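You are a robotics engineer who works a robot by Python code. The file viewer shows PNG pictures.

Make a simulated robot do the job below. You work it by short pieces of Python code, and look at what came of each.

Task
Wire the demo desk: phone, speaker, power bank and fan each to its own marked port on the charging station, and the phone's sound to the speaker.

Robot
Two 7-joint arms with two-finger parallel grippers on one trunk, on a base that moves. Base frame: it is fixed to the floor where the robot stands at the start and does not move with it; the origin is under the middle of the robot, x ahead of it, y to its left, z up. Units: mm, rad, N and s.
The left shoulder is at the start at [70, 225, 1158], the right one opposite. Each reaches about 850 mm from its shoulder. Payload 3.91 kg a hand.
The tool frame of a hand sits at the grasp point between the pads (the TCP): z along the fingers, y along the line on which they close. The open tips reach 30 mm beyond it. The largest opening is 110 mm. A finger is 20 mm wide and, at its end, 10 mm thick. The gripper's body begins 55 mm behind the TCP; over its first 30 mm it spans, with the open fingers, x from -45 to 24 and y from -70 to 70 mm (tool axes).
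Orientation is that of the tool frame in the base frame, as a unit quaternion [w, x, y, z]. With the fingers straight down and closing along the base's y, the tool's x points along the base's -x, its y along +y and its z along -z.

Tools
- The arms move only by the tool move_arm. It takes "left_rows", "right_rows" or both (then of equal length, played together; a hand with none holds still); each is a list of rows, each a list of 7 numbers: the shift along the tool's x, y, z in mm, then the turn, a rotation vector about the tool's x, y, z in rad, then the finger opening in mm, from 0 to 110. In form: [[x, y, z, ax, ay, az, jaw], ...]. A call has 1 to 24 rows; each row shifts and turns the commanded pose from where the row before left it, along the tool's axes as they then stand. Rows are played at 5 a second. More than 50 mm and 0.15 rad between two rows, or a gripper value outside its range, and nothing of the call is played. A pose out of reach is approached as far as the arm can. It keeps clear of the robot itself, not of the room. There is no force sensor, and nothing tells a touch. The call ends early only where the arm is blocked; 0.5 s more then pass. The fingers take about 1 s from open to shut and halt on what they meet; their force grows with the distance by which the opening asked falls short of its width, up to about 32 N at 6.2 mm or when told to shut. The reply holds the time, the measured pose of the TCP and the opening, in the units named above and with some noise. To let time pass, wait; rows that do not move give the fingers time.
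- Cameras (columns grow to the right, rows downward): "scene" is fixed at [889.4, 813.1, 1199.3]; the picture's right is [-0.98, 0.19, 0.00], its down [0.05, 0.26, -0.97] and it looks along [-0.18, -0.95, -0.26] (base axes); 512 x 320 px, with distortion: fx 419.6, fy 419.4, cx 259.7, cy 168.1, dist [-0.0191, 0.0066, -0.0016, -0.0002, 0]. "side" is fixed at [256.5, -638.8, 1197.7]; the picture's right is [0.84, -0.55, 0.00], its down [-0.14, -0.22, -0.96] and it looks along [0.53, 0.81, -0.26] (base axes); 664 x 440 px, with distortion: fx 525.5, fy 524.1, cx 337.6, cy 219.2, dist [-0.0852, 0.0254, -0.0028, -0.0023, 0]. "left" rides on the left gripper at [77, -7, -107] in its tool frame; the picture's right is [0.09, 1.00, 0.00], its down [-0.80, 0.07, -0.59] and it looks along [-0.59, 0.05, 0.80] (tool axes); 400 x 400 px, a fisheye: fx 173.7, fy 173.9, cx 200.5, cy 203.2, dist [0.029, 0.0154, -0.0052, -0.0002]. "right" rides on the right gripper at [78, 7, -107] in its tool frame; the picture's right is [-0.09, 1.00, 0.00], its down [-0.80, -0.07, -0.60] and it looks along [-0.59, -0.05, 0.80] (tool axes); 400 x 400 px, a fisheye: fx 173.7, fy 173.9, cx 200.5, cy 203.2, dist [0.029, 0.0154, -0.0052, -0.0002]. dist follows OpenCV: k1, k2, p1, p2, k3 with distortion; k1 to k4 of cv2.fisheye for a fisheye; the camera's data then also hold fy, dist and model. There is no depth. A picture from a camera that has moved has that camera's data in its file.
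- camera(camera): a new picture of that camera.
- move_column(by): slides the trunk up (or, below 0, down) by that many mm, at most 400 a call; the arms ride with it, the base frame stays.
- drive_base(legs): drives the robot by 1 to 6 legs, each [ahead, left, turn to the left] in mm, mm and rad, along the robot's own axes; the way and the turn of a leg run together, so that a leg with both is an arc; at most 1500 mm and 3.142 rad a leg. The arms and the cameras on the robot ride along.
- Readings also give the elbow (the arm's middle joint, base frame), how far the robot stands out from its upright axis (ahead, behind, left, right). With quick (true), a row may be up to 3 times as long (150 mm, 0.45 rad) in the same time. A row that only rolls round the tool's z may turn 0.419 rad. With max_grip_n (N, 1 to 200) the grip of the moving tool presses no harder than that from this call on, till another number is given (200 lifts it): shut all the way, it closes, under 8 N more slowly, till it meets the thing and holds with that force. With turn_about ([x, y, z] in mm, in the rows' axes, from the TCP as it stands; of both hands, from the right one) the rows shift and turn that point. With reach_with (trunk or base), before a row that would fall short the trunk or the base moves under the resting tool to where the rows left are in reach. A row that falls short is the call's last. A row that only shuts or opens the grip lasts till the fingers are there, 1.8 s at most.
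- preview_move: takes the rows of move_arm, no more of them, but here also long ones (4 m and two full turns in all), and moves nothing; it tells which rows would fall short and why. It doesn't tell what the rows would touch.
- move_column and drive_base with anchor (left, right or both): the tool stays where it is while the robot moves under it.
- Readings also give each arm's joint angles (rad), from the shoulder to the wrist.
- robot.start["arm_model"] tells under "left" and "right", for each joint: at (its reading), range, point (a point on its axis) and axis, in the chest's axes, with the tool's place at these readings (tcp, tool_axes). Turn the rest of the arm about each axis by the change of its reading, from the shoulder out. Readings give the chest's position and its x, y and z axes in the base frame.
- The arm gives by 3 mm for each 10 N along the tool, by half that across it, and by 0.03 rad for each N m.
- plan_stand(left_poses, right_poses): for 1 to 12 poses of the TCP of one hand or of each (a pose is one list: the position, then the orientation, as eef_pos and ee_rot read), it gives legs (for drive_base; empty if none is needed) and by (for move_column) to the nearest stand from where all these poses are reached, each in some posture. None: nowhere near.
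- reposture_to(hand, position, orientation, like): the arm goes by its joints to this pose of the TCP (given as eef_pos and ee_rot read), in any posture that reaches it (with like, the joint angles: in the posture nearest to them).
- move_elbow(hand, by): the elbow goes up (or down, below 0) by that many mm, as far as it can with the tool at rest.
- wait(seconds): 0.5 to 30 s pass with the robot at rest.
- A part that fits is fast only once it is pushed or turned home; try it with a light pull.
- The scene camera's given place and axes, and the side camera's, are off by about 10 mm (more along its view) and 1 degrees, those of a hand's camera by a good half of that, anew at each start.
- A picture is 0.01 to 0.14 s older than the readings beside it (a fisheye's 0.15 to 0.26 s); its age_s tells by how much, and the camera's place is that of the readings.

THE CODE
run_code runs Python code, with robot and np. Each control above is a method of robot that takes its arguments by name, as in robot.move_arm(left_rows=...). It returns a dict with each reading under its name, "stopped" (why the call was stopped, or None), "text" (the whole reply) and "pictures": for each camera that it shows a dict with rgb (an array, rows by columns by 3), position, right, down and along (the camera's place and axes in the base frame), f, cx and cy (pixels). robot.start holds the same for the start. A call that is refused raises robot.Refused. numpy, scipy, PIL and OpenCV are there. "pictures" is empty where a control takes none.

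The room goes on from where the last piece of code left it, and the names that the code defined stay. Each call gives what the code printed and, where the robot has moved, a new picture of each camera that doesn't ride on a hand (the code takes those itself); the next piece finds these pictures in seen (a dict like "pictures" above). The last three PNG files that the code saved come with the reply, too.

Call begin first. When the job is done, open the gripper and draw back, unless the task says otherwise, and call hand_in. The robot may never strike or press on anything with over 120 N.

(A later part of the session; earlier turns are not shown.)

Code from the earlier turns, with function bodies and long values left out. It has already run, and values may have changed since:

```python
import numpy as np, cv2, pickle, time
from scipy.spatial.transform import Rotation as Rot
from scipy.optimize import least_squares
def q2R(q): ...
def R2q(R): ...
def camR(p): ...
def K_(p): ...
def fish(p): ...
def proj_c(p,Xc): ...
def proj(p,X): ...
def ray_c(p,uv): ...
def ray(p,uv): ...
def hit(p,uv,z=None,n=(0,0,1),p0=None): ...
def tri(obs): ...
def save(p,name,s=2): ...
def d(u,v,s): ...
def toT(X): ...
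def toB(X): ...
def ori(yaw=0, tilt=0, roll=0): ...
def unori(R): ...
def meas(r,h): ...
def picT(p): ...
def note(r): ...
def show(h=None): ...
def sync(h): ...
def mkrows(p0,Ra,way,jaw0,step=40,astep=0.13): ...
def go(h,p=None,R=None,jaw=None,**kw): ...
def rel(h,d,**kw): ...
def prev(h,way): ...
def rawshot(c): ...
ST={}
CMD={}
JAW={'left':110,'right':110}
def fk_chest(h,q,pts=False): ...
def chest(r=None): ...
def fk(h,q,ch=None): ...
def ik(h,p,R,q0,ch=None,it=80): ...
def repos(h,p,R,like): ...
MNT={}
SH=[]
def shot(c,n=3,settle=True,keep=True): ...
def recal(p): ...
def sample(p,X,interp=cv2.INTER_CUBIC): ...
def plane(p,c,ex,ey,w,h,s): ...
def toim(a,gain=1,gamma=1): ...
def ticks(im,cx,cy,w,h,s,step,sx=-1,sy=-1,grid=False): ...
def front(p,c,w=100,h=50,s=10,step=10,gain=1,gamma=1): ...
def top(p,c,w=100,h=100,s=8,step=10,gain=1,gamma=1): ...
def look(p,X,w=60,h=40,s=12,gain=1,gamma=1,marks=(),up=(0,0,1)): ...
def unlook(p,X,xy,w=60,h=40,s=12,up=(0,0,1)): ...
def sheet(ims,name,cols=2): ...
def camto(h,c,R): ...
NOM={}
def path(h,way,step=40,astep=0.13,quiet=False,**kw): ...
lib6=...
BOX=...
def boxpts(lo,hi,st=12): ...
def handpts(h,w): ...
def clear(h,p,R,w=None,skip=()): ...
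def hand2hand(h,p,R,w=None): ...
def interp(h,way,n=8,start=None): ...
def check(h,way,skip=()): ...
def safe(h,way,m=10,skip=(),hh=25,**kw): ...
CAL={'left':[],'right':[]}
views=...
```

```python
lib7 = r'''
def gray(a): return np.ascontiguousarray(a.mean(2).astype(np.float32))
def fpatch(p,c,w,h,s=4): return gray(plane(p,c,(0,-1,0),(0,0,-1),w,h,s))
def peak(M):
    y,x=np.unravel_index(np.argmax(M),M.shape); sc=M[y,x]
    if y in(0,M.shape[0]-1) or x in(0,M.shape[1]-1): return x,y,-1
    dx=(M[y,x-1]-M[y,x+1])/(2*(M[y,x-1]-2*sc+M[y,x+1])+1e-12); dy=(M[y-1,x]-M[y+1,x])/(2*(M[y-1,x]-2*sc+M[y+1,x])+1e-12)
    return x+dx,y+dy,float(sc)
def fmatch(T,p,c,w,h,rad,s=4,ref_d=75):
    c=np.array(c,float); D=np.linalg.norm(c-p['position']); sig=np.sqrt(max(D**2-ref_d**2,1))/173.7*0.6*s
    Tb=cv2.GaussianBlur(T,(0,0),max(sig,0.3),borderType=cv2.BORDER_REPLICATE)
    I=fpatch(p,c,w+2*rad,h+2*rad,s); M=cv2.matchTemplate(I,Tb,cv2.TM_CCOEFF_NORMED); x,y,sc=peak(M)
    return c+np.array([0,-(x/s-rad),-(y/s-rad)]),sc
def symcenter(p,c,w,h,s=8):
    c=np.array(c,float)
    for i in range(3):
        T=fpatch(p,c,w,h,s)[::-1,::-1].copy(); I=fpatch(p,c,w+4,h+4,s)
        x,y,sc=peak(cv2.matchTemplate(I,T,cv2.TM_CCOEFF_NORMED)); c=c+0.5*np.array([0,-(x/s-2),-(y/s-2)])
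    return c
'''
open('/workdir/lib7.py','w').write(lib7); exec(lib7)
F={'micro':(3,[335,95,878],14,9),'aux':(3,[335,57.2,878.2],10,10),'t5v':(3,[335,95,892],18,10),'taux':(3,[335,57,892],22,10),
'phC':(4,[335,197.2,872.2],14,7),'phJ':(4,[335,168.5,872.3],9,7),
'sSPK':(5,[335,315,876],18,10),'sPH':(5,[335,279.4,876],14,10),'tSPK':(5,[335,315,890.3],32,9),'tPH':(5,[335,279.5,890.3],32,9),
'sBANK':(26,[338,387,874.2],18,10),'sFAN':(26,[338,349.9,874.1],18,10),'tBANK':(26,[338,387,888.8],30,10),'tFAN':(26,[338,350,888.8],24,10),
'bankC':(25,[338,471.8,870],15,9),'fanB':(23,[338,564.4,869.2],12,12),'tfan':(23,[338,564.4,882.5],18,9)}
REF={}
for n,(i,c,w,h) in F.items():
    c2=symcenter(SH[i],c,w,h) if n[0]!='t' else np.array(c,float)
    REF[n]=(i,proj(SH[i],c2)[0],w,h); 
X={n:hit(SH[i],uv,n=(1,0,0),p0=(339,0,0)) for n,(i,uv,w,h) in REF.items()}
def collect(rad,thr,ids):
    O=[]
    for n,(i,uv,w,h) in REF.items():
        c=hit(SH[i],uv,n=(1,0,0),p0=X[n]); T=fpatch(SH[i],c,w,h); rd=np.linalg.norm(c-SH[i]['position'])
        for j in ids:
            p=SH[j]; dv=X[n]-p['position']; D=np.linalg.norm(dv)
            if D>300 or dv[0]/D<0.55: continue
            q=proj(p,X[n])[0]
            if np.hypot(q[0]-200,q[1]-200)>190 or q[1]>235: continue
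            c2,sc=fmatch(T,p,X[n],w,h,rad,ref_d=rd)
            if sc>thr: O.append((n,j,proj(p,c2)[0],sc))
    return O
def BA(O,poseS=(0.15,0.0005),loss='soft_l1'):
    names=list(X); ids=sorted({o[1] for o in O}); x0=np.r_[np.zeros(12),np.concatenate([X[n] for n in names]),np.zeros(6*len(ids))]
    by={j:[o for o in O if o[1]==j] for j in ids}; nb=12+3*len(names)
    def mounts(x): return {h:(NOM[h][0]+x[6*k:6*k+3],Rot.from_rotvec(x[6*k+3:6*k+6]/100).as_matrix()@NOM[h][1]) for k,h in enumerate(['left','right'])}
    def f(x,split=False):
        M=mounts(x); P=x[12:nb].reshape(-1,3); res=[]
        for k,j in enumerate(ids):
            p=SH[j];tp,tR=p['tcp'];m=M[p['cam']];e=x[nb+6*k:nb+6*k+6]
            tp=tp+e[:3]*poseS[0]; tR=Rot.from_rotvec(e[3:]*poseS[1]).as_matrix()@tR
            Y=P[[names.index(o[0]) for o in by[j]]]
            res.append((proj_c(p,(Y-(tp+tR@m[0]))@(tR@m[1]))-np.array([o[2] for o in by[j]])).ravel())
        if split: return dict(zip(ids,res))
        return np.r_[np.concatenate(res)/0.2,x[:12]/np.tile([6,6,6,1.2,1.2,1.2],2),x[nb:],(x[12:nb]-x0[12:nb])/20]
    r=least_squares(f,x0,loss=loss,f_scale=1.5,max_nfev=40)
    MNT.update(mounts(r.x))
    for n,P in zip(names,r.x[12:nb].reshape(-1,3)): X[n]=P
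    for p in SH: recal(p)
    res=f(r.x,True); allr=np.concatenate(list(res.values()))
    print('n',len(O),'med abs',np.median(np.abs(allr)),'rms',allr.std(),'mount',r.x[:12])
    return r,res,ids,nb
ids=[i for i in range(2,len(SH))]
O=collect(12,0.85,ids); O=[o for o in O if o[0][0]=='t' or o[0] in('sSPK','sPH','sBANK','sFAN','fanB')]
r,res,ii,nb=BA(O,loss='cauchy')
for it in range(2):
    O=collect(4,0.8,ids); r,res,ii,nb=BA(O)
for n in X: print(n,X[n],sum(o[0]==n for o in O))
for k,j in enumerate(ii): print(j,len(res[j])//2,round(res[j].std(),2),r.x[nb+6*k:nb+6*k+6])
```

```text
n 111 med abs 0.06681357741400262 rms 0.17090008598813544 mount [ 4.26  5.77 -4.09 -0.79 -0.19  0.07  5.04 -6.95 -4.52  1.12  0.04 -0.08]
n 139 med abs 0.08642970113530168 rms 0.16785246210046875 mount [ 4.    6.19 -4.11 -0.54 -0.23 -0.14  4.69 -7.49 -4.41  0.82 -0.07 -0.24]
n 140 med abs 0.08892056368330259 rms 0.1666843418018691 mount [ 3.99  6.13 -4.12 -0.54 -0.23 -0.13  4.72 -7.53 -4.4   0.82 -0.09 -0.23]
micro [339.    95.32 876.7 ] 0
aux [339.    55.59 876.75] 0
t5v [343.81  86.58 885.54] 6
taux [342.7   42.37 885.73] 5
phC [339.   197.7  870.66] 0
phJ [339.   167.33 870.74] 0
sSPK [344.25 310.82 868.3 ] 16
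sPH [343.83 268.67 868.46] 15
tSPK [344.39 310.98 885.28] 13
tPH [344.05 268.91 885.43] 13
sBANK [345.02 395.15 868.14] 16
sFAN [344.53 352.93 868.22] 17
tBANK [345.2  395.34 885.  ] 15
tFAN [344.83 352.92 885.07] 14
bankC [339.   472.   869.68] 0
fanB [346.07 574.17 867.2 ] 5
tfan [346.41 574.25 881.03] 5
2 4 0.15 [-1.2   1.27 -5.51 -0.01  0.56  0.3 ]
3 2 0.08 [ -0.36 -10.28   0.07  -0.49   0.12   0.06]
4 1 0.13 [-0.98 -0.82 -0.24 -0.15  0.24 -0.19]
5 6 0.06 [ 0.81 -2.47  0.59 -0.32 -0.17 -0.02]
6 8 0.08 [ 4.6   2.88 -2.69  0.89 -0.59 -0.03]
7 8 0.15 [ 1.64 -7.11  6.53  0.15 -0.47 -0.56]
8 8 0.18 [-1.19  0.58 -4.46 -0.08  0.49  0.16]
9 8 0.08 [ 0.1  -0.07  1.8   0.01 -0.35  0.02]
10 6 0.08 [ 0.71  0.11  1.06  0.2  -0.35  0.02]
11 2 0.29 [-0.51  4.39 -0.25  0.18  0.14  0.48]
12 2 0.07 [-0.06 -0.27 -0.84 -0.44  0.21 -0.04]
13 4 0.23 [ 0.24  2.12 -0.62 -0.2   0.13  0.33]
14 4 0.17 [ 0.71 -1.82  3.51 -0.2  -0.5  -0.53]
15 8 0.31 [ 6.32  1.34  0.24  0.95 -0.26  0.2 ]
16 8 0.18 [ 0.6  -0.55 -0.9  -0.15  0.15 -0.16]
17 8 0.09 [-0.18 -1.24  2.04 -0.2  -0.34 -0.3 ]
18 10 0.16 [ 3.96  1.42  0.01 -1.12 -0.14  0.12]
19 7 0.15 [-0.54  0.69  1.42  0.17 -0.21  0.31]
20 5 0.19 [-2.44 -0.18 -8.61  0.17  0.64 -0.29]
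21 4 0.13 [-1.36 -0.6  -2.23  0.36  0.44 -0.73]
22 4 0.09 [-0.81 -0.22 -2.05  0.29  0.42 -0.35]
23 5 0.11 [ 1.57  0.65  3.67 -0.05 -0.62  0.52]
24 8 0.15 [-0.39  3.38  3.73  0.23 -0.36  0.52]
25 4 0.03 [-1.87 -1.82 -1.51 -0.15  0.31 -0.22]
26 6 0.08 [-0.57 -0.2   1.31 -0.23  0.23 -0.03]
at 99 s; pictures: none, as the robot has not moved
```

```python
for n,(i,uv,w,h) in REF.items():
    X[n]=hit(SH[i],uv,n=(1,0,0),p0=(343.5 if X[n][1]<250 else X[n][0] if n!='bankC' else 345.5,0,0))
for it in range(2):
    O=collect(4,0.78,ids); r,res,ii,nb=BA(O,poseS=(0.6,0.002))
for n in X: print(n,X[n],sum(o[0]==n for o in O))
for k,j in enumerate(ii): print(j,len(res[j])//2,round(res[j].std(),2),r.x[nb+6*k:nb+6*k+3]*0.6,np.degrees(r.x[nb+6*k+3:nb+6*k+6]*0.002))
cov=np.linalg.inv(r.jac.T@r.jac); print(np.sqrt(np.diag(cov))[:12+9])
print(MNT)
```

```text
n 183 med abs 0.03221295247482203 rms 0.057743061070153555 mount [ 4.    7.16 -4.08 -0.39 -0.36 -0.16  4.35 -6.87 -4.5   0.73 -0.01 -0.19]
n 185 med abs 0.031919534713935604 rms 0.05729819204337984 mount [ 3.99  7.16 -4.08 -0.38 -0.35 -0.17  4.35 -6.88 -4.5   0.73 -0.01 -0.2 ]
micro [342.89  87.24 869.31] 6
aux [342.64  43.08 869.4 ] 5
t5v [343.09  87.45 885.74] 6
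taux [342.85  42.92 885.79] 5
phC [343.3  190.51 862.59] 12
phJ [343.33 156.38 862.62] 12
sSPK [344.08 311.66 868.74] 16
sPH [343.84 269.6  868.83] 15
tSPK [344.31 311.79 885.67] 13
tPH [344.06 269.82 885.78] 14
sBANK [344.82 395.89 868.55] 16
sFAN [344.46 353.7  868.63] 17
tBANK [345.03 396.09 885.37] 15
tFAN [344.77 353.69 885.47] 14
bankC [345.03 480.82 863.48] 10
fanB [345.61 574.71 867.32] 4
tfan [345.94 574.81 881.12] 5
2 7 0.04 [-0.42 -0.01 -0.85] [0.03 0.04 0.05]
3 4 0.05 [-0.69 -1.45 -0.13] [-0.02  0.04 -0.  ]
4 3 0.03 [-0.31 -0.79 -0.22] [-0.01  0.02  0.  ]
5 6 0.04 [ 0.37 -0.26  0.15] [ 0.   -0.02 -0.02]
6 8 0.04 [ 0.85  0.48 -0.33] [ 0.05 -0.04  0.05]
7 11 0.06 [ 0.96 -1.12  0.93] [ 0.03 -0.04 -0.01]
8 11 0.06 [-1.25  0.21 -0.68] [-0.05  0.04  0.02]
9 10 0.05 [0.12 0.03 0.77] [-0.04 -0.04 -0.  ]
10 8 0.04 [ 0.32 -0.03  0.11] [ 0.02 -0.02 -0.02]
11 4 0.06 [-0.45  1.31  0.14] [0.03 0.   0.  ]
12 5 0.09 [ 0.28  0.35 -0.16] [-0.09  0.    0.01]
13 7 0.07 [ 0.27  0.74 -0.18] [-0.02  0.    0.01]
14 8 0.06 [ 0.4  -0.5   0.68] [ 0.01 -0.04 -0.03]
15 12 0.05 [ 1.7   0.88 -0.34] [ 0.03 -0.01  0.  ]
16 11 0.06 [ 1.22 -0.09 -0.49] [ 0.04  0.01 -0.04]
17 11 0.05 [-0.29 -0.21  0.79] [ 0.   -0.03 -0.01]
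18 10 0.07 [ 0.41  0.49 -0.06] [-0.08 -0.    0.03]
19 9 0.06 [-0.65  0.01  0.64] [-0.02 -0.01  0.  ]
20 5 0.08 [-0.98 -0.02 -1.28] [ 0.04  0.06 -0.07]
21 5 0.04 [-0.61 -0.08 -0.51] [-0.01  0.03 -0.05]
22 4 0.03 [-0.38 -0.16 -0.59] [-0.    0.03 -0.03]
23 6 0.05 [0.46 0.09 0.51] [-0.03 -0.04  0.02]
24 9 0.06 [-0.31  0.67  0.96] [ 0.03 -0.03  0.04]
25 5 0.04 [-0.09 -0.7  -0.17] [-0.06  0.   -0.  ]
26 6 0.09 [-0.16 -0.11  0.46] [-0.02  0.01  0.03]
[0.57 0.64 0.47 0.15 0.21 0.15 0.48 0.62 0.42 0.13 0.2  0.14 0.62 0.67 0.54 0.94 0.79 0.6  0.58 0.67 0.52]
{'left': (array([  80.85,    1.37, -110.25]), array([[ 0.09, -0.8 , -0.59],
       [ 1.  ,  0.07,  0.06],
       [-0.  , -0.6 ,  0.8 ]])), 'right': (array([  82.57,    1.24, -112.25]), array([[-0.09, -0.8 , -0.59],
       [ 1.  , -0.06, -0.06],
       [ 0.01, -0.6 ,  0.8 ]]))}
at 99 s; pictures: none, as the robot has not moved
```

```python
PC={}
for k,j in enumerate(ii):
    e=r.x[nb+6*k:nb+6*k+6]; p=SH[j]; p['tcp0']=p['tcp']; p['tcp']=(p['tcp'][0]+e[:3]*0.6,Rot.from_rotvec(e[3:]*0.002).as_matrix()@p['tcp'][1]); recal(p)
pickle.dump((X,MNT,NOM,REF),open('/workdir/cal.pkl','wb'))
TOP=[]
safe('left',[([150,400,960],ori(0,0),110)],quiet=True); TOP.append(shot('left')['id'])
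safe('left',[([290,400,930],ori(0,10))],quiet=True); TOP.append(shot('left')['id'])
safe('left',[([150,540,1020],ori(0,20))],quiet=True)
safe('right',[([150,150,960],ori(0,0))],quiet=True); TOP.append(shot('right')['id'])
safe('right',[([280,220,930],ori(0,10))],quiet=True); TOP.append(shot('right')['id'])
print(TOP)
ims=[top(SH[i],[180,v,826],w=380,h=360,s=2.4,step=20) for i,v in zip([TOP[1],TOP[3],TOP[0],TOP[2]],[380,190,380,190])]
sheet(ims,'a.png')
```

```text
[27, 28, 29, 30]
at 112 s; pictures: scene, side, a.png
```

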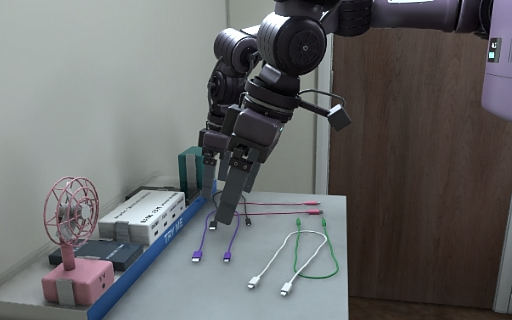

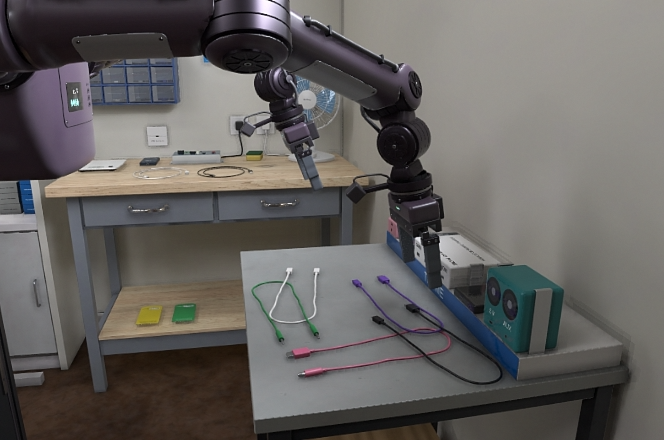

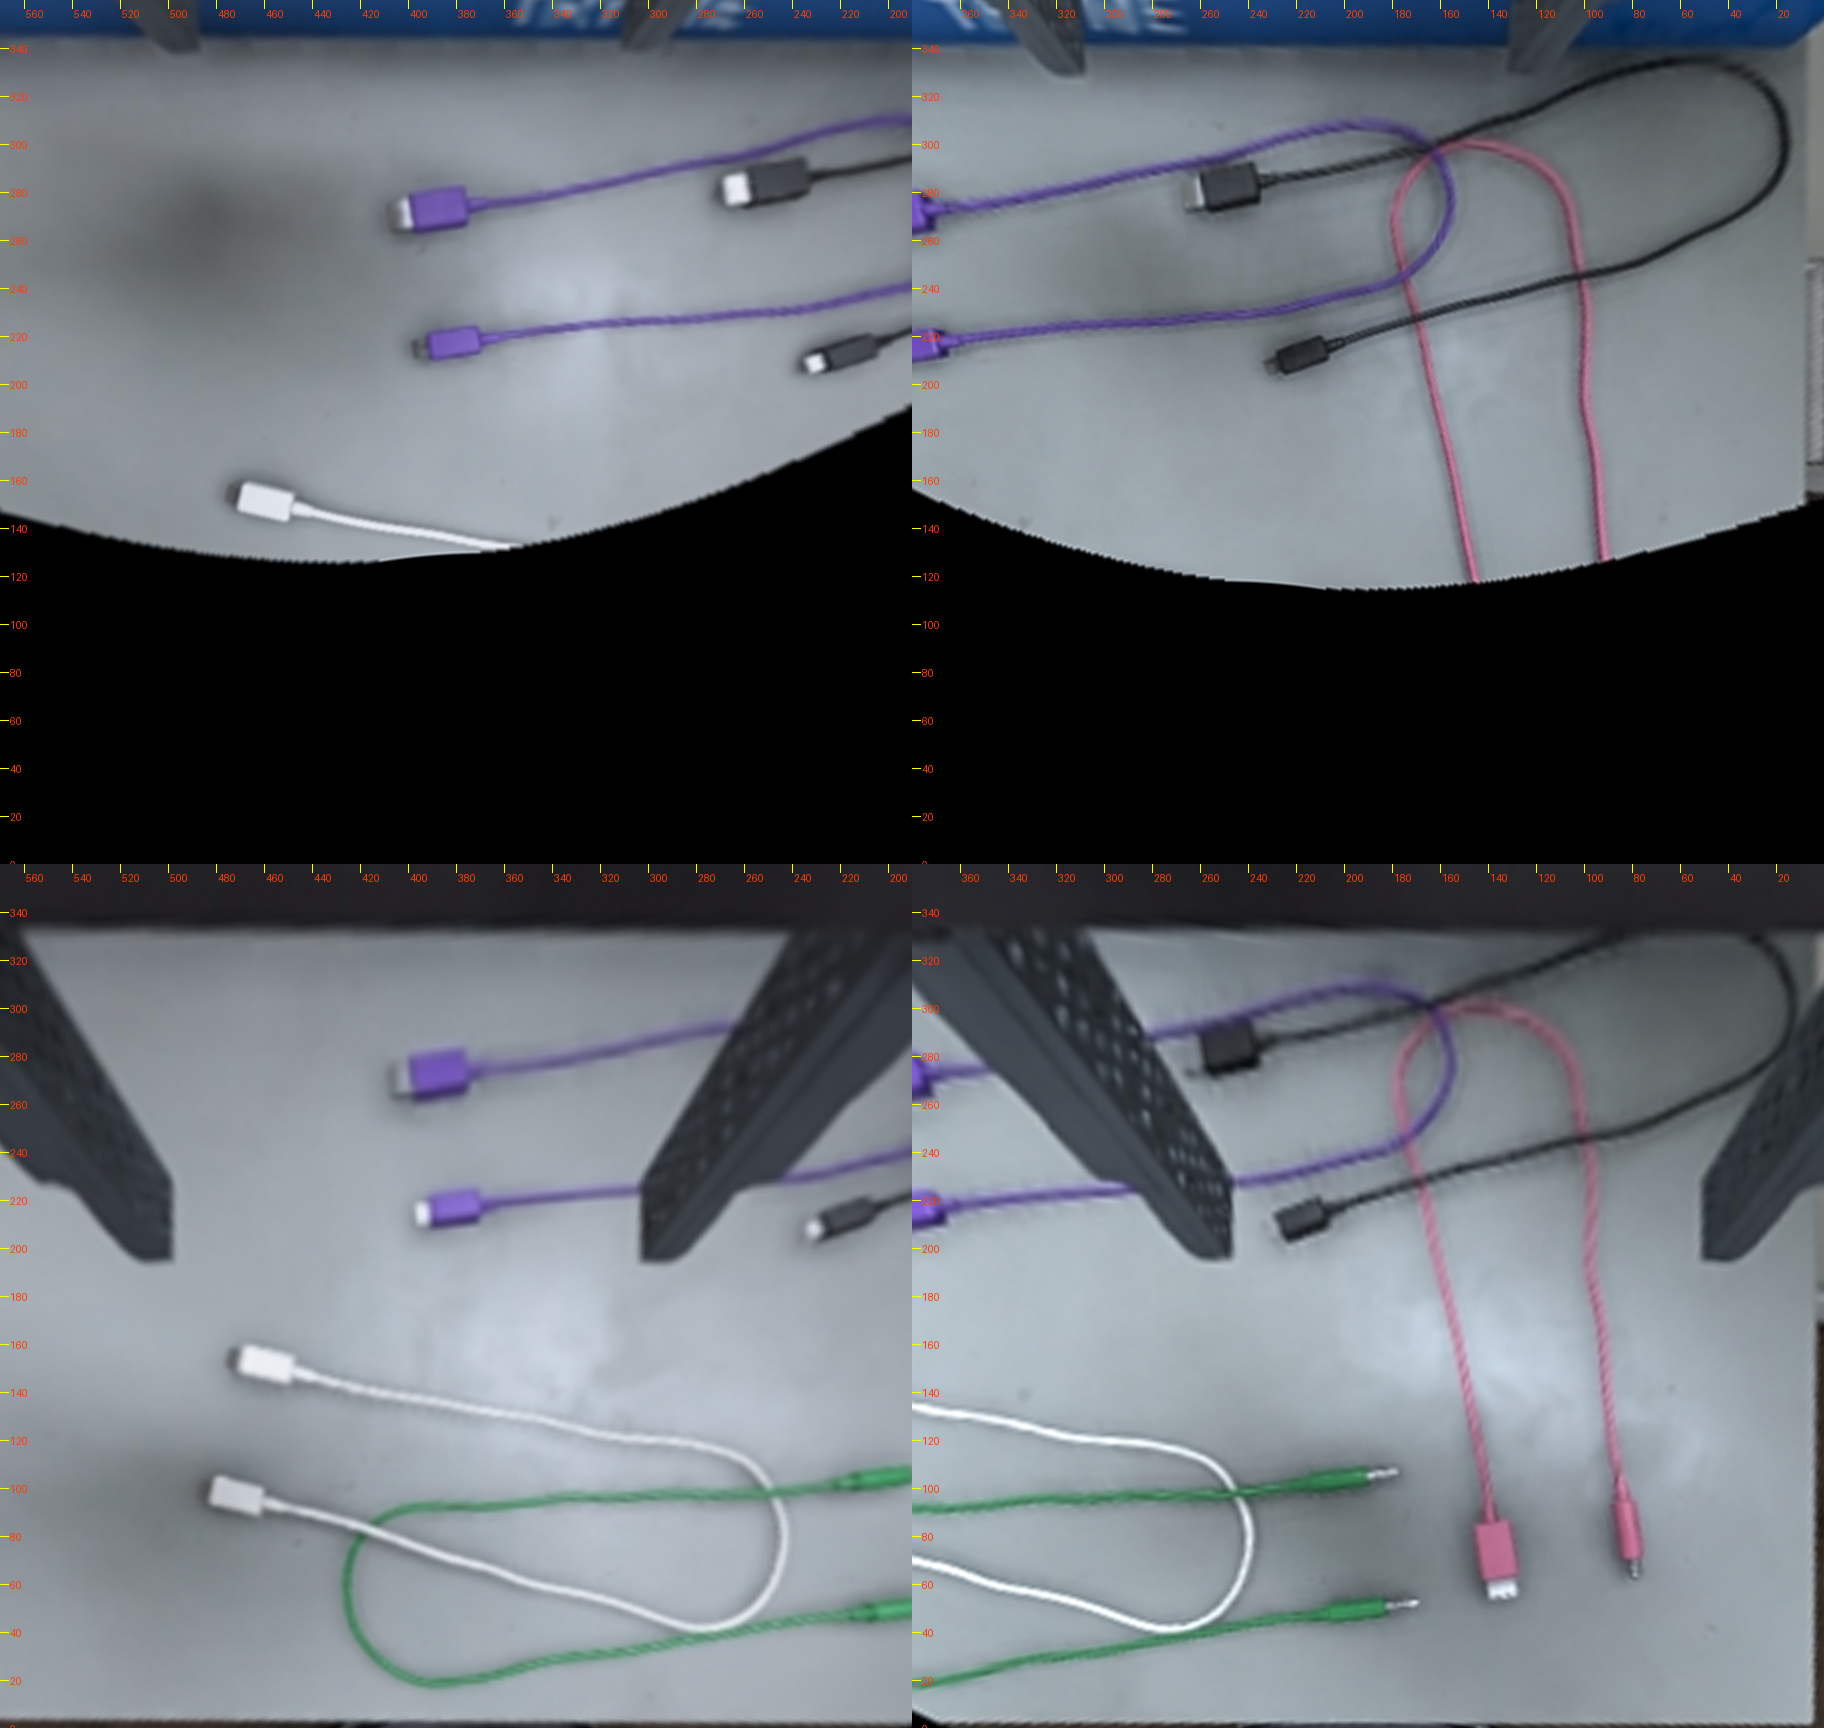

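```python
BOX.update({'table':([0,0,0],[500,625,824]),'riser':([340,10,0],[500,615,858]),'speaker':([342,15,0],[415,120,952]),'phone':([343,140,0],[490,228,872]),
 'station':([343,240,0],[450,428,897]),'bank':([344,440,0],[480,520,877]),'fanbase':([345,535,0],[415,615,897]),'fanhead':([350,520,900],[420,635,1048])})
safe('right',[([200,100,1000],ori(0,30)),([120,-20,1060],ori(0,30))],quiet=True)
CL={}
R=ori(-90,55)
safe('left',[([230,400,960],R)],quiet=True)
for n,c in [('pA',[272,465,872]),('pC',[215,455,872]),('kA',[280,325,872]),('kM',[208,290,872])]:
    safe('left',[(camto('left',c,R),R)]); CL[n]=shot('left',4)['id']
print(CL)
PL={'pA':[273,392,826],'pC':[217,384,826],'kA':[283,253,826],'kM':[211,222,826]}
sheet([look(SH[CL[n]],PL[n],w=50,h=36,s=18,gamma=0.7) for n in CL],'a.png')
```

```text
Traceback (most recent call last):
  File "code20", line 9, in <module>
    safe('left',[(camto('left',c,R),R)]); CL[n]=shot('left',4)['id']
    ~~~~^^^^^^^^^^^^^^^^^^^^^^^^^^^^^^^^
RuntimeError: clearance (2.4, 'body', 'station') 311.3
at 118 s; pictures: scene, side
```

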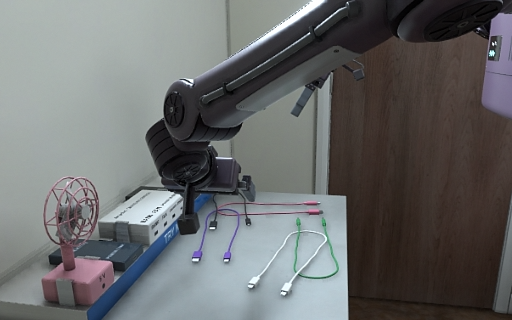

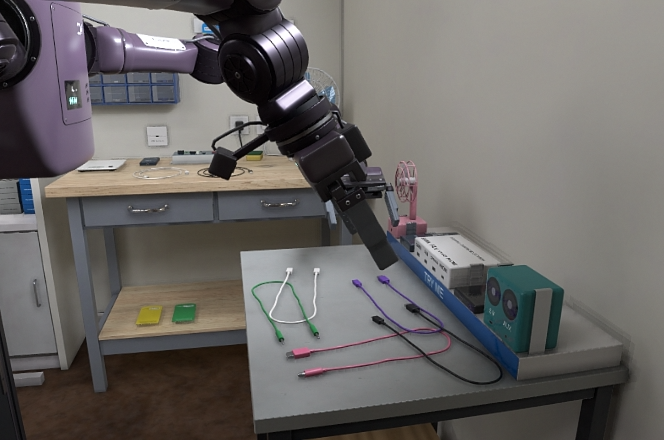

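```python
for n,c in [('pA',[250,455,872]),('pC',[215,450,872]),('kA',[252,320,872]),('kM',[208,285,872])]:
    safe('left',[(camto('left',c,R),R,40)]); CL[n]=shot('left',4)['id']
print(CL)
PL={'pA':[273,392,826],'pC':[217,384,826],'kA':[283,253,826],'kM':[211,222,826]}
sheet([look(SH[CL[n]],PL[n],w=50,h=36,s=18,gamma=0.7) for n in CL],'a.png')
```

```text
left t 119.1 pos [247.98 314.4  873.4 ] ori [-90.09  54.92  -0.09] w 39.8 | err [-0.65 -3.91 -1.59] [ 0.08  0.09 -0.09] q [ 1.33  0.34 -2.01  0.91 -0.23  0.8   1.03]
left t 120.9 pos [213.88 310.97 875.  ] ori [-89.98  54.81  -0.08] w 39.8 | err [ 0.25 -2.34  0.01] [0.19 0.08 0.02] q [ 1.38  0.44 -2.05  1.13 -0.17  0.68  1.08]
left t 123.4 pos [249.96 181.89 871.8 ] ori [-89.98  54.81  -0.08] w 39.8 | err [-0.67 -1.42 -3.19] [0.19 0.08 0.02] q [ 1.28 -0.01 -1.99  0.64 -0.24  0.74  1.14]
left t 124.9 pos [206.59 148.29 874.6 ] ori [-89.98  54.81  -0.08] w 39.8 | err [-0.04 -0.02 -0.39] [0.19 0.08 0.02] q [ 1.29  0.05 -1.98  0.89 -0.21  0.56  1.18]
{'pA': 31, 'pC': 32, 'kA': 33, 'kM': 34}
at 125 s; pictures: scene, side, a.png
```

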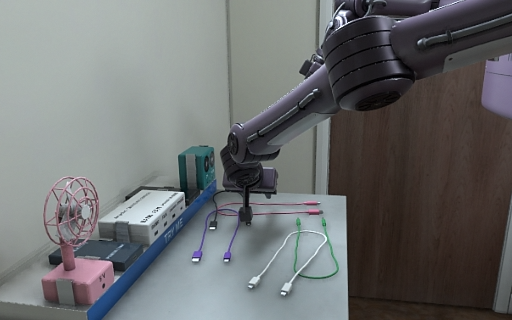

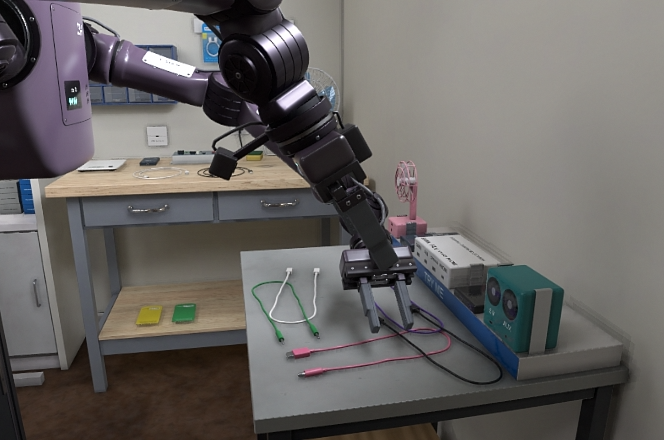

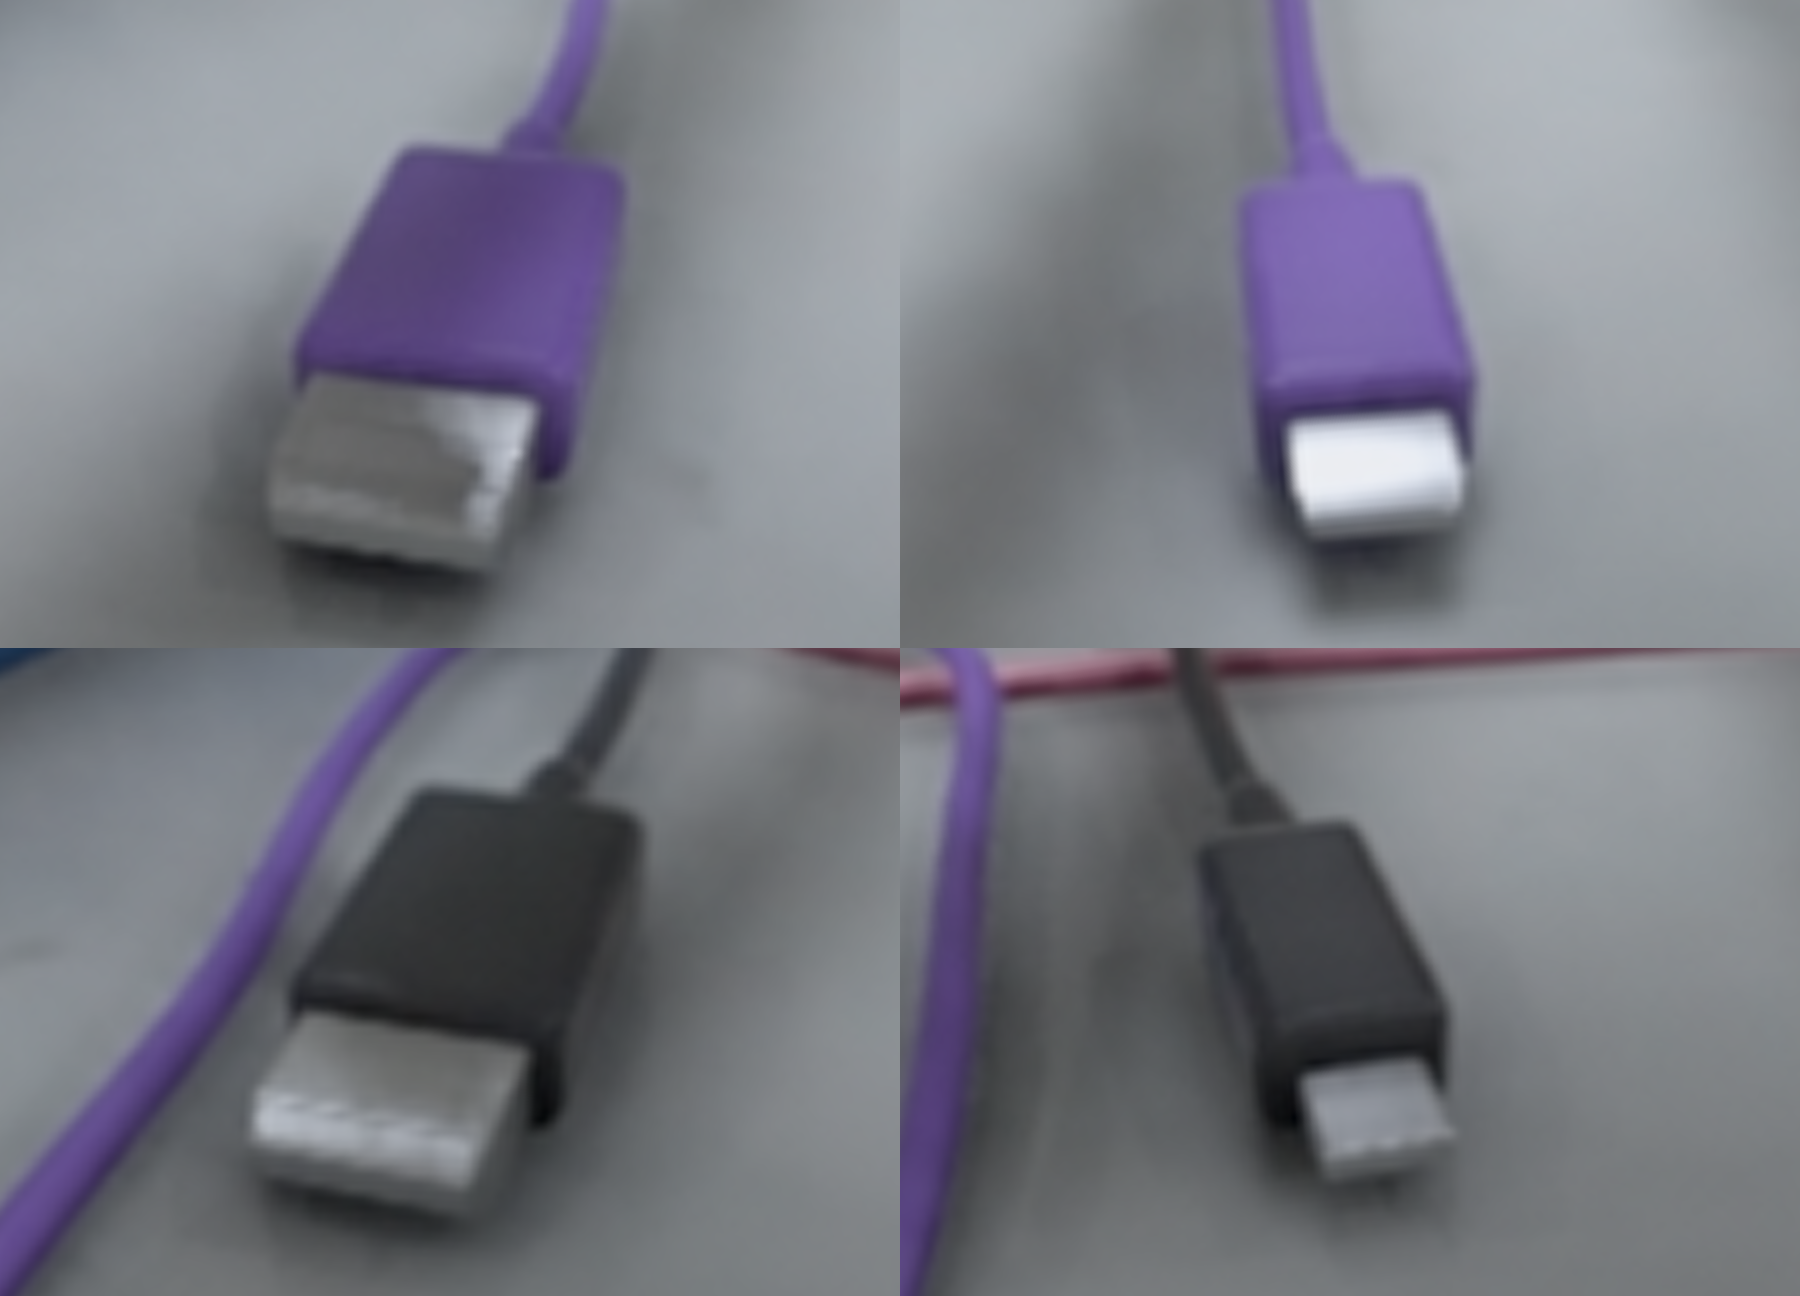

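```python
lib8 = r'''
from scipy.spatial import ConvexHull
def fib(n):
    i=np.arange(n)+.5; z=1-2*i/n; r=np.sqrt(1-z*z); a=np.pi*(1+5**.5)*i
    return np.vstack([np.c_[r*np.cos(a),r*np.sin(a),z],np.eye(3),-np.eye(3)])
SPH=fib(160)
def rbox(a0,a1,W,H,r):
    c=np.array([(a0+a1)/2,0,0]); hs=np.array([(a1-a0)/2,W/2,H/2])-r
    S=np.array([[i,j,k] for i in(-1,1) for j in(-1,1) for k in(-1,1)])
    return np.vstack([c+s*hs+r*SPH[(SPH*s>=-1e-9).all(1)] for s in S])
def rcyl(a0,a1,D,r=0.5,D1=None):
    D1=D1 or D; t=np.linspace(0,2*np.pi,40,endpoint=False); out=[]
    for f in np.linspace(0,np.pi/2,4):
        for a,dd in((a0+r-r*np.sin(f),D),(a1-r+r*np.sin(f),D1)):
            q=dd/2-r+r*np.cos(f); out.append(np.c_[np.full(40,a),q*np.cos(t),q*np.sin(t)])
    return np.vstack(out)
def parts(D):
    if D.get('round'):
        return {'h':rcyl(-D['L'],0,D['W'],D.get('r',1.)),'s':rcyl(0,D['l'],D['w'],0.5),'r':rcyl(-D['L']-9,-D['L'],4.2,0.3,5)}
    return {'h':rbox(-D['L'],0,D['W'],D['H'],D.get('r',1.2)),'s':rbox(-0.6,D['l'],D['w'],D['h'],0.6),'r':rcyl(-D['L']-9,-D['L'],4.2,0.3,5)}
def pR(yaw,pitch=0,roll=0): return Rot.from_euler('ZYX',[yaw,-pitch,roll],degrees=True).as_matrix()
def unpR(R):
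    a=Rot.from_matrix(R).as_euler('ZYX',degrees=True); return np.array([a[0],-a[1],a[2]])
def sil(p,P):
    # silhouette as ordered 3D points of convex set P (world)
    a=P.mean(0)-p['position'];a/=np.linalg.norm(a);e1=np.cross(a,[0.1,0.2,1]);e1/=np.linalg.norm(e1);e2=np.cross(a,e1)
    Q=P-p['position'];xy=np.c_[Q@e1,Q@e2]/(Q@a)[:,None]; return ConvexHull(xy).vertices
def outline(p,D,o,R,keys='hs'):
    out=[];pp=parts(D)
    for k in keys:
        P=pp[k]@R.T+o; v=sil(p,P); out.append(P[np.r_[v,v[:1]]])
    return out
def contour(p,P,step=1.0):
    v=sil(p,P); uv=proj(p,P[v]); c=uv.mean(0); nx=np.roll(np.arange(len(v)),-1)
    ln=np.linalg.norm(uv[nx]-uv,axis=1); cs=np.r_[0,np.cumsum(ln)]; s=np.arange(step/2,cs[-1],step)
    k=np.searchsorted(cs,s)-1; t=(s-cs[k])/ln[k]; i0=v[k];i1=v[nx[k]]
    tg=(uv[nx]-uv)[k]/ln[k,None]; n=np.c_[tg[:,1],-tg[:,0]]
    q=proj(p,P[i0]*(1-t[:,None])+P[i1]*t[:,None]); n*=np.sign(((q-c)*n).sum(1))[:,None]
    return i0,i1,t,q,n
def inside(p,P,q,m):
    uv=proj(p,P[sil(p,P)]).astype(np.float32)
    return np.array([cv2.pointPolygonTest(uv,(float(a),float(b)),True)>-m for a,b in q])
def edges(p,q,n,rad=2.0,mode='lum',col=None):
    s=np.arange(-rad-1,rad+1.01,0.25); U=(q[:,None,:]+s[None,:,None]*n[:,None,:]).astype(np.float32)
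    A=cv2.remap(np.asarray(p['rgb'],np.float32),U[...,0],U[...,1],cv2.INTER_CUBIC)
    if mode=='dark': S=A.mean(2)
    elif mode=='bright': S=-A.mean(2)
    elif mode=='chan': S=A[...,col]
    elif mode=='chroma': S=-(A@np.array(col,float))
    else:
        dv=A[:,-4:].mean(1)-A[:,:4].mean(1); dv/=np.linalg.norm(dv,axis=1)[:,None]+1e-6; S=(A*dv[:,None,:]).sum(2)
    G=S[:,4:]-S[:,:-4]; ss=s[2:-2]; k=np.argmax(G[:,2:-2],1)+2; i=np.arange(len(q))
    off=np.zeros(len(q)); g=G[i,k]
    for a in range(len(q)):
        w=np.clip(G[a]-0.5*g[a],0,None)*(np.abs(ss-ss[k[a]])<=1.25); off[a]=(w@ss)/(w.sum()+1e-9)
    return off,g
'''
open('/workdir/lib8.py','w').write(lib8); exec(lib8)
def fitplug(D,o,ang,ids,free=('L','W','H'),mode='chan',col=1,gmin=10,its=(3,2,1.5,1.2),sig=None,fixz=False,key='h'):
    D=dict(D); x=np.r_[o,ang[0],[D[k] for k in free],np.zeros(3*len(ids))]; nb=4+len(free); z0=o[2]
    sg=np.array([0.25 if 'tcp0' in SH[j] else 0.7 for j in ids])
    def un(x):
        E=dict(D);E.update(zip(free,x[4:nb])); return E,x[:3],pR(x[3],ang[1],ang[2])
    for rad in its:
        E,o,R=un(x);pp=parts(E);obs=[]
        for k,j in enumerate(ids):
            p=SH[j];oo=o+x[nb+3*k:nb+3*k+3]; i0,i1,t,q,n=contour(p,pp[key]@R.T+oo)
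            ok=np.ones(len(q),bool)
            for kk in pp:
                if kk!=key: ok&=~inside(p,pp[kk]@R.T+oo,q,1.2)
            off,g=edges(p,q,n,rad,mode,col); ok&=g>gmin
            obs.append((i0[ok],i1[ok],t[ok],(q+off[:,None]*n)[ok],n[ok]))
        def f(x):
            E,o,R=un(x);P=parts(E)[key]@R.T+o;res=[]
            for k,j in enumerate(ids):
                i0,i1,t,q,n=obs[k]; Y=P[i0]*(1-t[:,None])+P[i1]*t[:,None]+x[nb+3*k:nb+3*k+3]
                res.append(((proj(SH[j],Y)-q)*n).sum(1)/0.4)
            return np.r_[np.concatenate(res),x[nb:]/np.repeat(sg,3),(x[2]-z0)*(10 if fixz else 0)]
        r=least_squares(f,x,loss='cauchy',max_nfev=15);x=r.x
    E,o,R=un(x); print('o',o,'yaw',round(x[3],2),{k:round(float(v),2) for k,v in E.items()},'med',np.median(np.abs(r.fun))*0.4,'bottom',o[2]-E.get('H',E['W'])/2)
    return E,o,R,{j:x[nb+3*k:nb+3*k+3] for k,j in enumerate(ids)}
def showfit(res,ids,name='a.png',cols=4,s=9,**kw):
    E,o,R,off=res
    sheet([look(SH[j],o-R[:,0]*8,w=50,h=36,s=s,gamma=0.7,marks=outline(SH[j],E,o+off.get(j,0),R),**kw) for j in ids],name,cols)
DA={'L':23,'W':16,'H':8,'l':8,'w':12,'h':4.5}; DC={'L':20,'W':12,'H':6.5,'l':6.5,'w':8.3,'h':2.5}
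idsA=[7,8,10,16,17,18,20,21,28,31]
rA=fitplug(DA,np.array([272,399,826.]),(96,0,0),idsA)
rC=fitplug(DC,np.array([216,391,825.5]),(96,0,0),[7,8,10,16,17,18,20,21,28,32])
showfit(rA,[7,8,10,16,18,20,28,31]); showfit(rC,[7,8,10,16,18,20,28,32],'b.png')
```

```text
o [270.44 397.87 823.78] yaw 98.08 {'L': 23.2, 'W': 15.03, 'H': 7.81, 'l': 8.0, 'w': 12.0, 'h': 4.5} med 0.09328772558382124 bottom 819.8728284277655
o [214.87 390.46 823.51] yaw 98.55 {'L': 21.23, 'W': 11.73, 'H': 7.4, 'l': 6.5, 'w': 8.3, 'h': 2.5} med 0.08443133433904725 bottom 819.8080863907696
at 125 s; pictures: a.png, b.png
```

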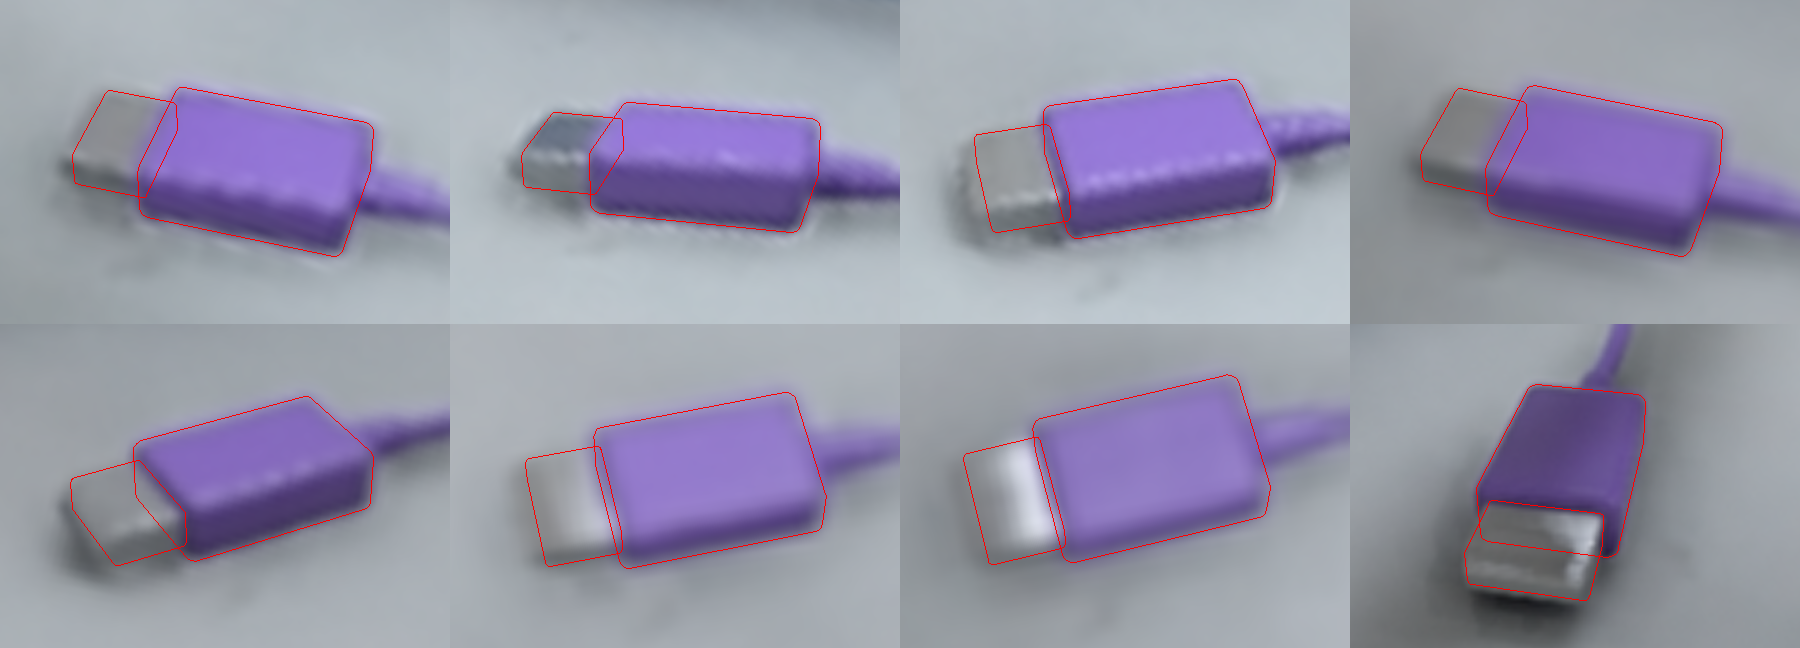

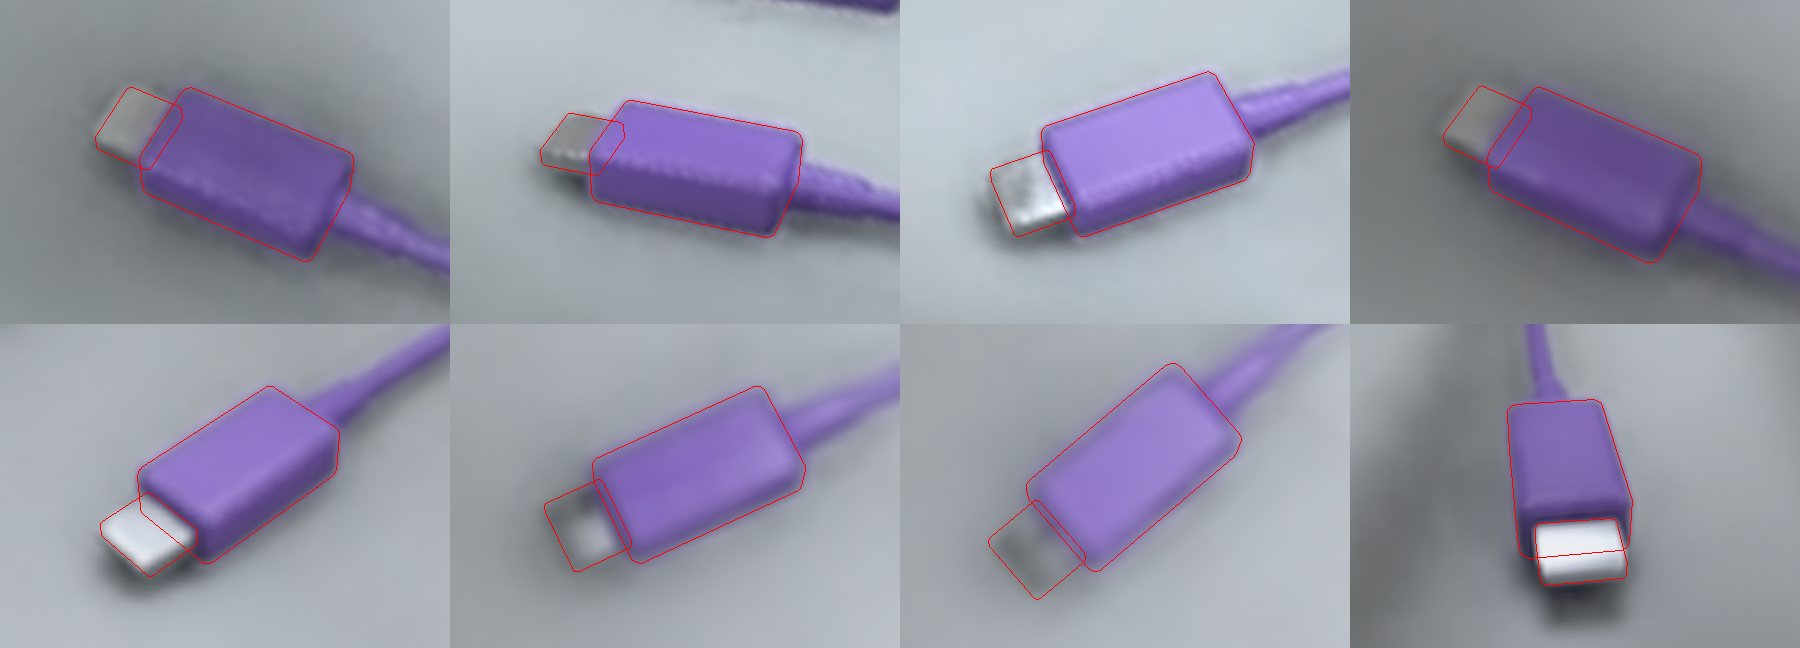

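```python
ZT=819.9
BOX['table']=([0,0,0],[500,625,ZT])
def fingerlines(p):
    tp,tR=p['tcp'];w=p['w'];out=[]
    for s in(1,-1):
        y0=s*w/2;y1=s*(w/2+10)
        for L in ([[10,y0,-20],[10,y0,30],[-10,y0,30],[-10,y0,-20]],[[10,y0,30],[10,y1,30],[10,y1,10]]):
            out.append(np.array(L,float)@tR.T+tp)
    return out
ims=[]
for j in [34,26,16,3]:
    p=SH[j];tp,tR=p['tcp']
    ims.append(look(p,tp+tR@[0,0 if p['w']<60 else 55,20],w=75,h=50,s=12,gamma=0.6,marks=fingerlines(p)))
sheet(ims,'a.png')
safe('left',[([230,400,980],ori(-60,30))],quiet=True)
print(ST['r']['text'])
for h,q0 in [('left',ST['r']['left_joint angles']),('right',ST['r']['right_joint angles'])]:
    q=q0
    for p,R in [([250,380,950],ori(0,25)),([250,380,900],ori(50,25)),([272,375,852],ori(98,25)),([290,396,900],ori(50,25)),([320,396,897],ori(0,25)),([320,481,892],ori(0,25))]:
        q,e,m,el=ik(h,p,R,q);print(h,p,q,round(e,1),round(m,2),el)
```

```text
t: 127.4
left_eef_pos: [818.1, 121.4, 977.0]
left_ee_rot: [0.194, 0.634, 0.729, -0.169]
left_width: 39.8
left_joint angles: [1.763, 0.644, -2.019, 1.56, -0.709, 0.204, 1.524]
left_elbow: [670.0, 502.0, 1294.0]
right_eef_pos: [559.1, -226.4, 1059.0]
right_ee_rot: [0.252, 0.184, 0.949, -0.049]
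right_width: 109.9
right_joint angles: [2.093, 1.401, -1.995, 2.162, -1.21, -0.234, 2.29]
right_elbow: [163.5, -271.1, 1283.5]
left joints allow a turn about the tool's z of: [4.712, -1.745]
trunk travel left (down, up): [-753.0, 187.0]
robot x, y, heading: [231.6, 259.6, -0.384]
stands out: [639.0, 265.0, 468.0, 590.0]
chest position: [238.1, 254.0, 1257.7]
chest axes: [[0.928, -0.3726, -0.0042], [0.3726, 0.928, 0.0011], [0.0035, -0.0026, 1.0]]
left [250, 380, 950] [ 1.48  0.38 -1.64  1.36 -1.19 -0.42  2.49] 0.0 0.28 [ -10.    623.5  1229.63]
left [250, 380, 900] [ 0.7   0.01 -0.6   1.17 -0.46 -1.69  1.82] 0.0 0.32 [ -89.36  522.36 1038.62]
left [272, 375, 852] [ 1.12 -0.33 -0.55  0.13 -0.   -1.51  2.19] 7.7 0.07 [ -34.76  424.2  1151.26]
left [290, 396, 900] [ 0.79 -0.01 -0.62  1.   -0.26 -1.59  1.61] 0.0 0.39 [ -69.39  517.89 1059.42]
left [320, 396, 897] [ 0.83  0.11 -0.53  0.99 -0.8  -1.16  1.22] 0.0 0.51 [ -63.17  555.26 1067.77]
left [320, 481, 892] [ 0.75  0.22 -0.37  1.06 -0.85 -1.14  1.1 ] 0.0 0.62 [ -81.64  591.41 1054.68]
right [250, 380, 950] [ 1.3  -0.08 -1.32  0.9  -1.29 -0.71  2.36] 0.0 0.18 [  -5.51  125.7  1184.12]
right [250, 380, 900] [ 1.3   0.08 -1.52  0.96 -0.99 -0.21  1.46] 0.0 0.47 [  -3.44   76.78 1179.06]
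right [272, 375, 852] [ 1.31 -0.3  -2.57  0.22 -0.27  1.04  1.35] 35.9 0.0 [ -23.79  180.38 1169.71]
right [290, 396, 900] [ 1.36 -0.13 -1.63  0.57 -0.95 -0.    1.38] 0.0 0.27 [  -5.64  141.49 1195.84]
right [320, 396, 897] [ 1.03 -0.32 -0.68  0.48 -0.33 -1.11  1.03] 0.0 0.08 [ -45.17  188.27 1126.57]
right [320, 481, 892] [ 1.19 -0.4  -0.56  0.03 -0.01 -0.98  0.8 ] 231.7 0.0 [ -35.36  208.79 1171.63]
at 127 s; pictures: scene, side, a.png
```

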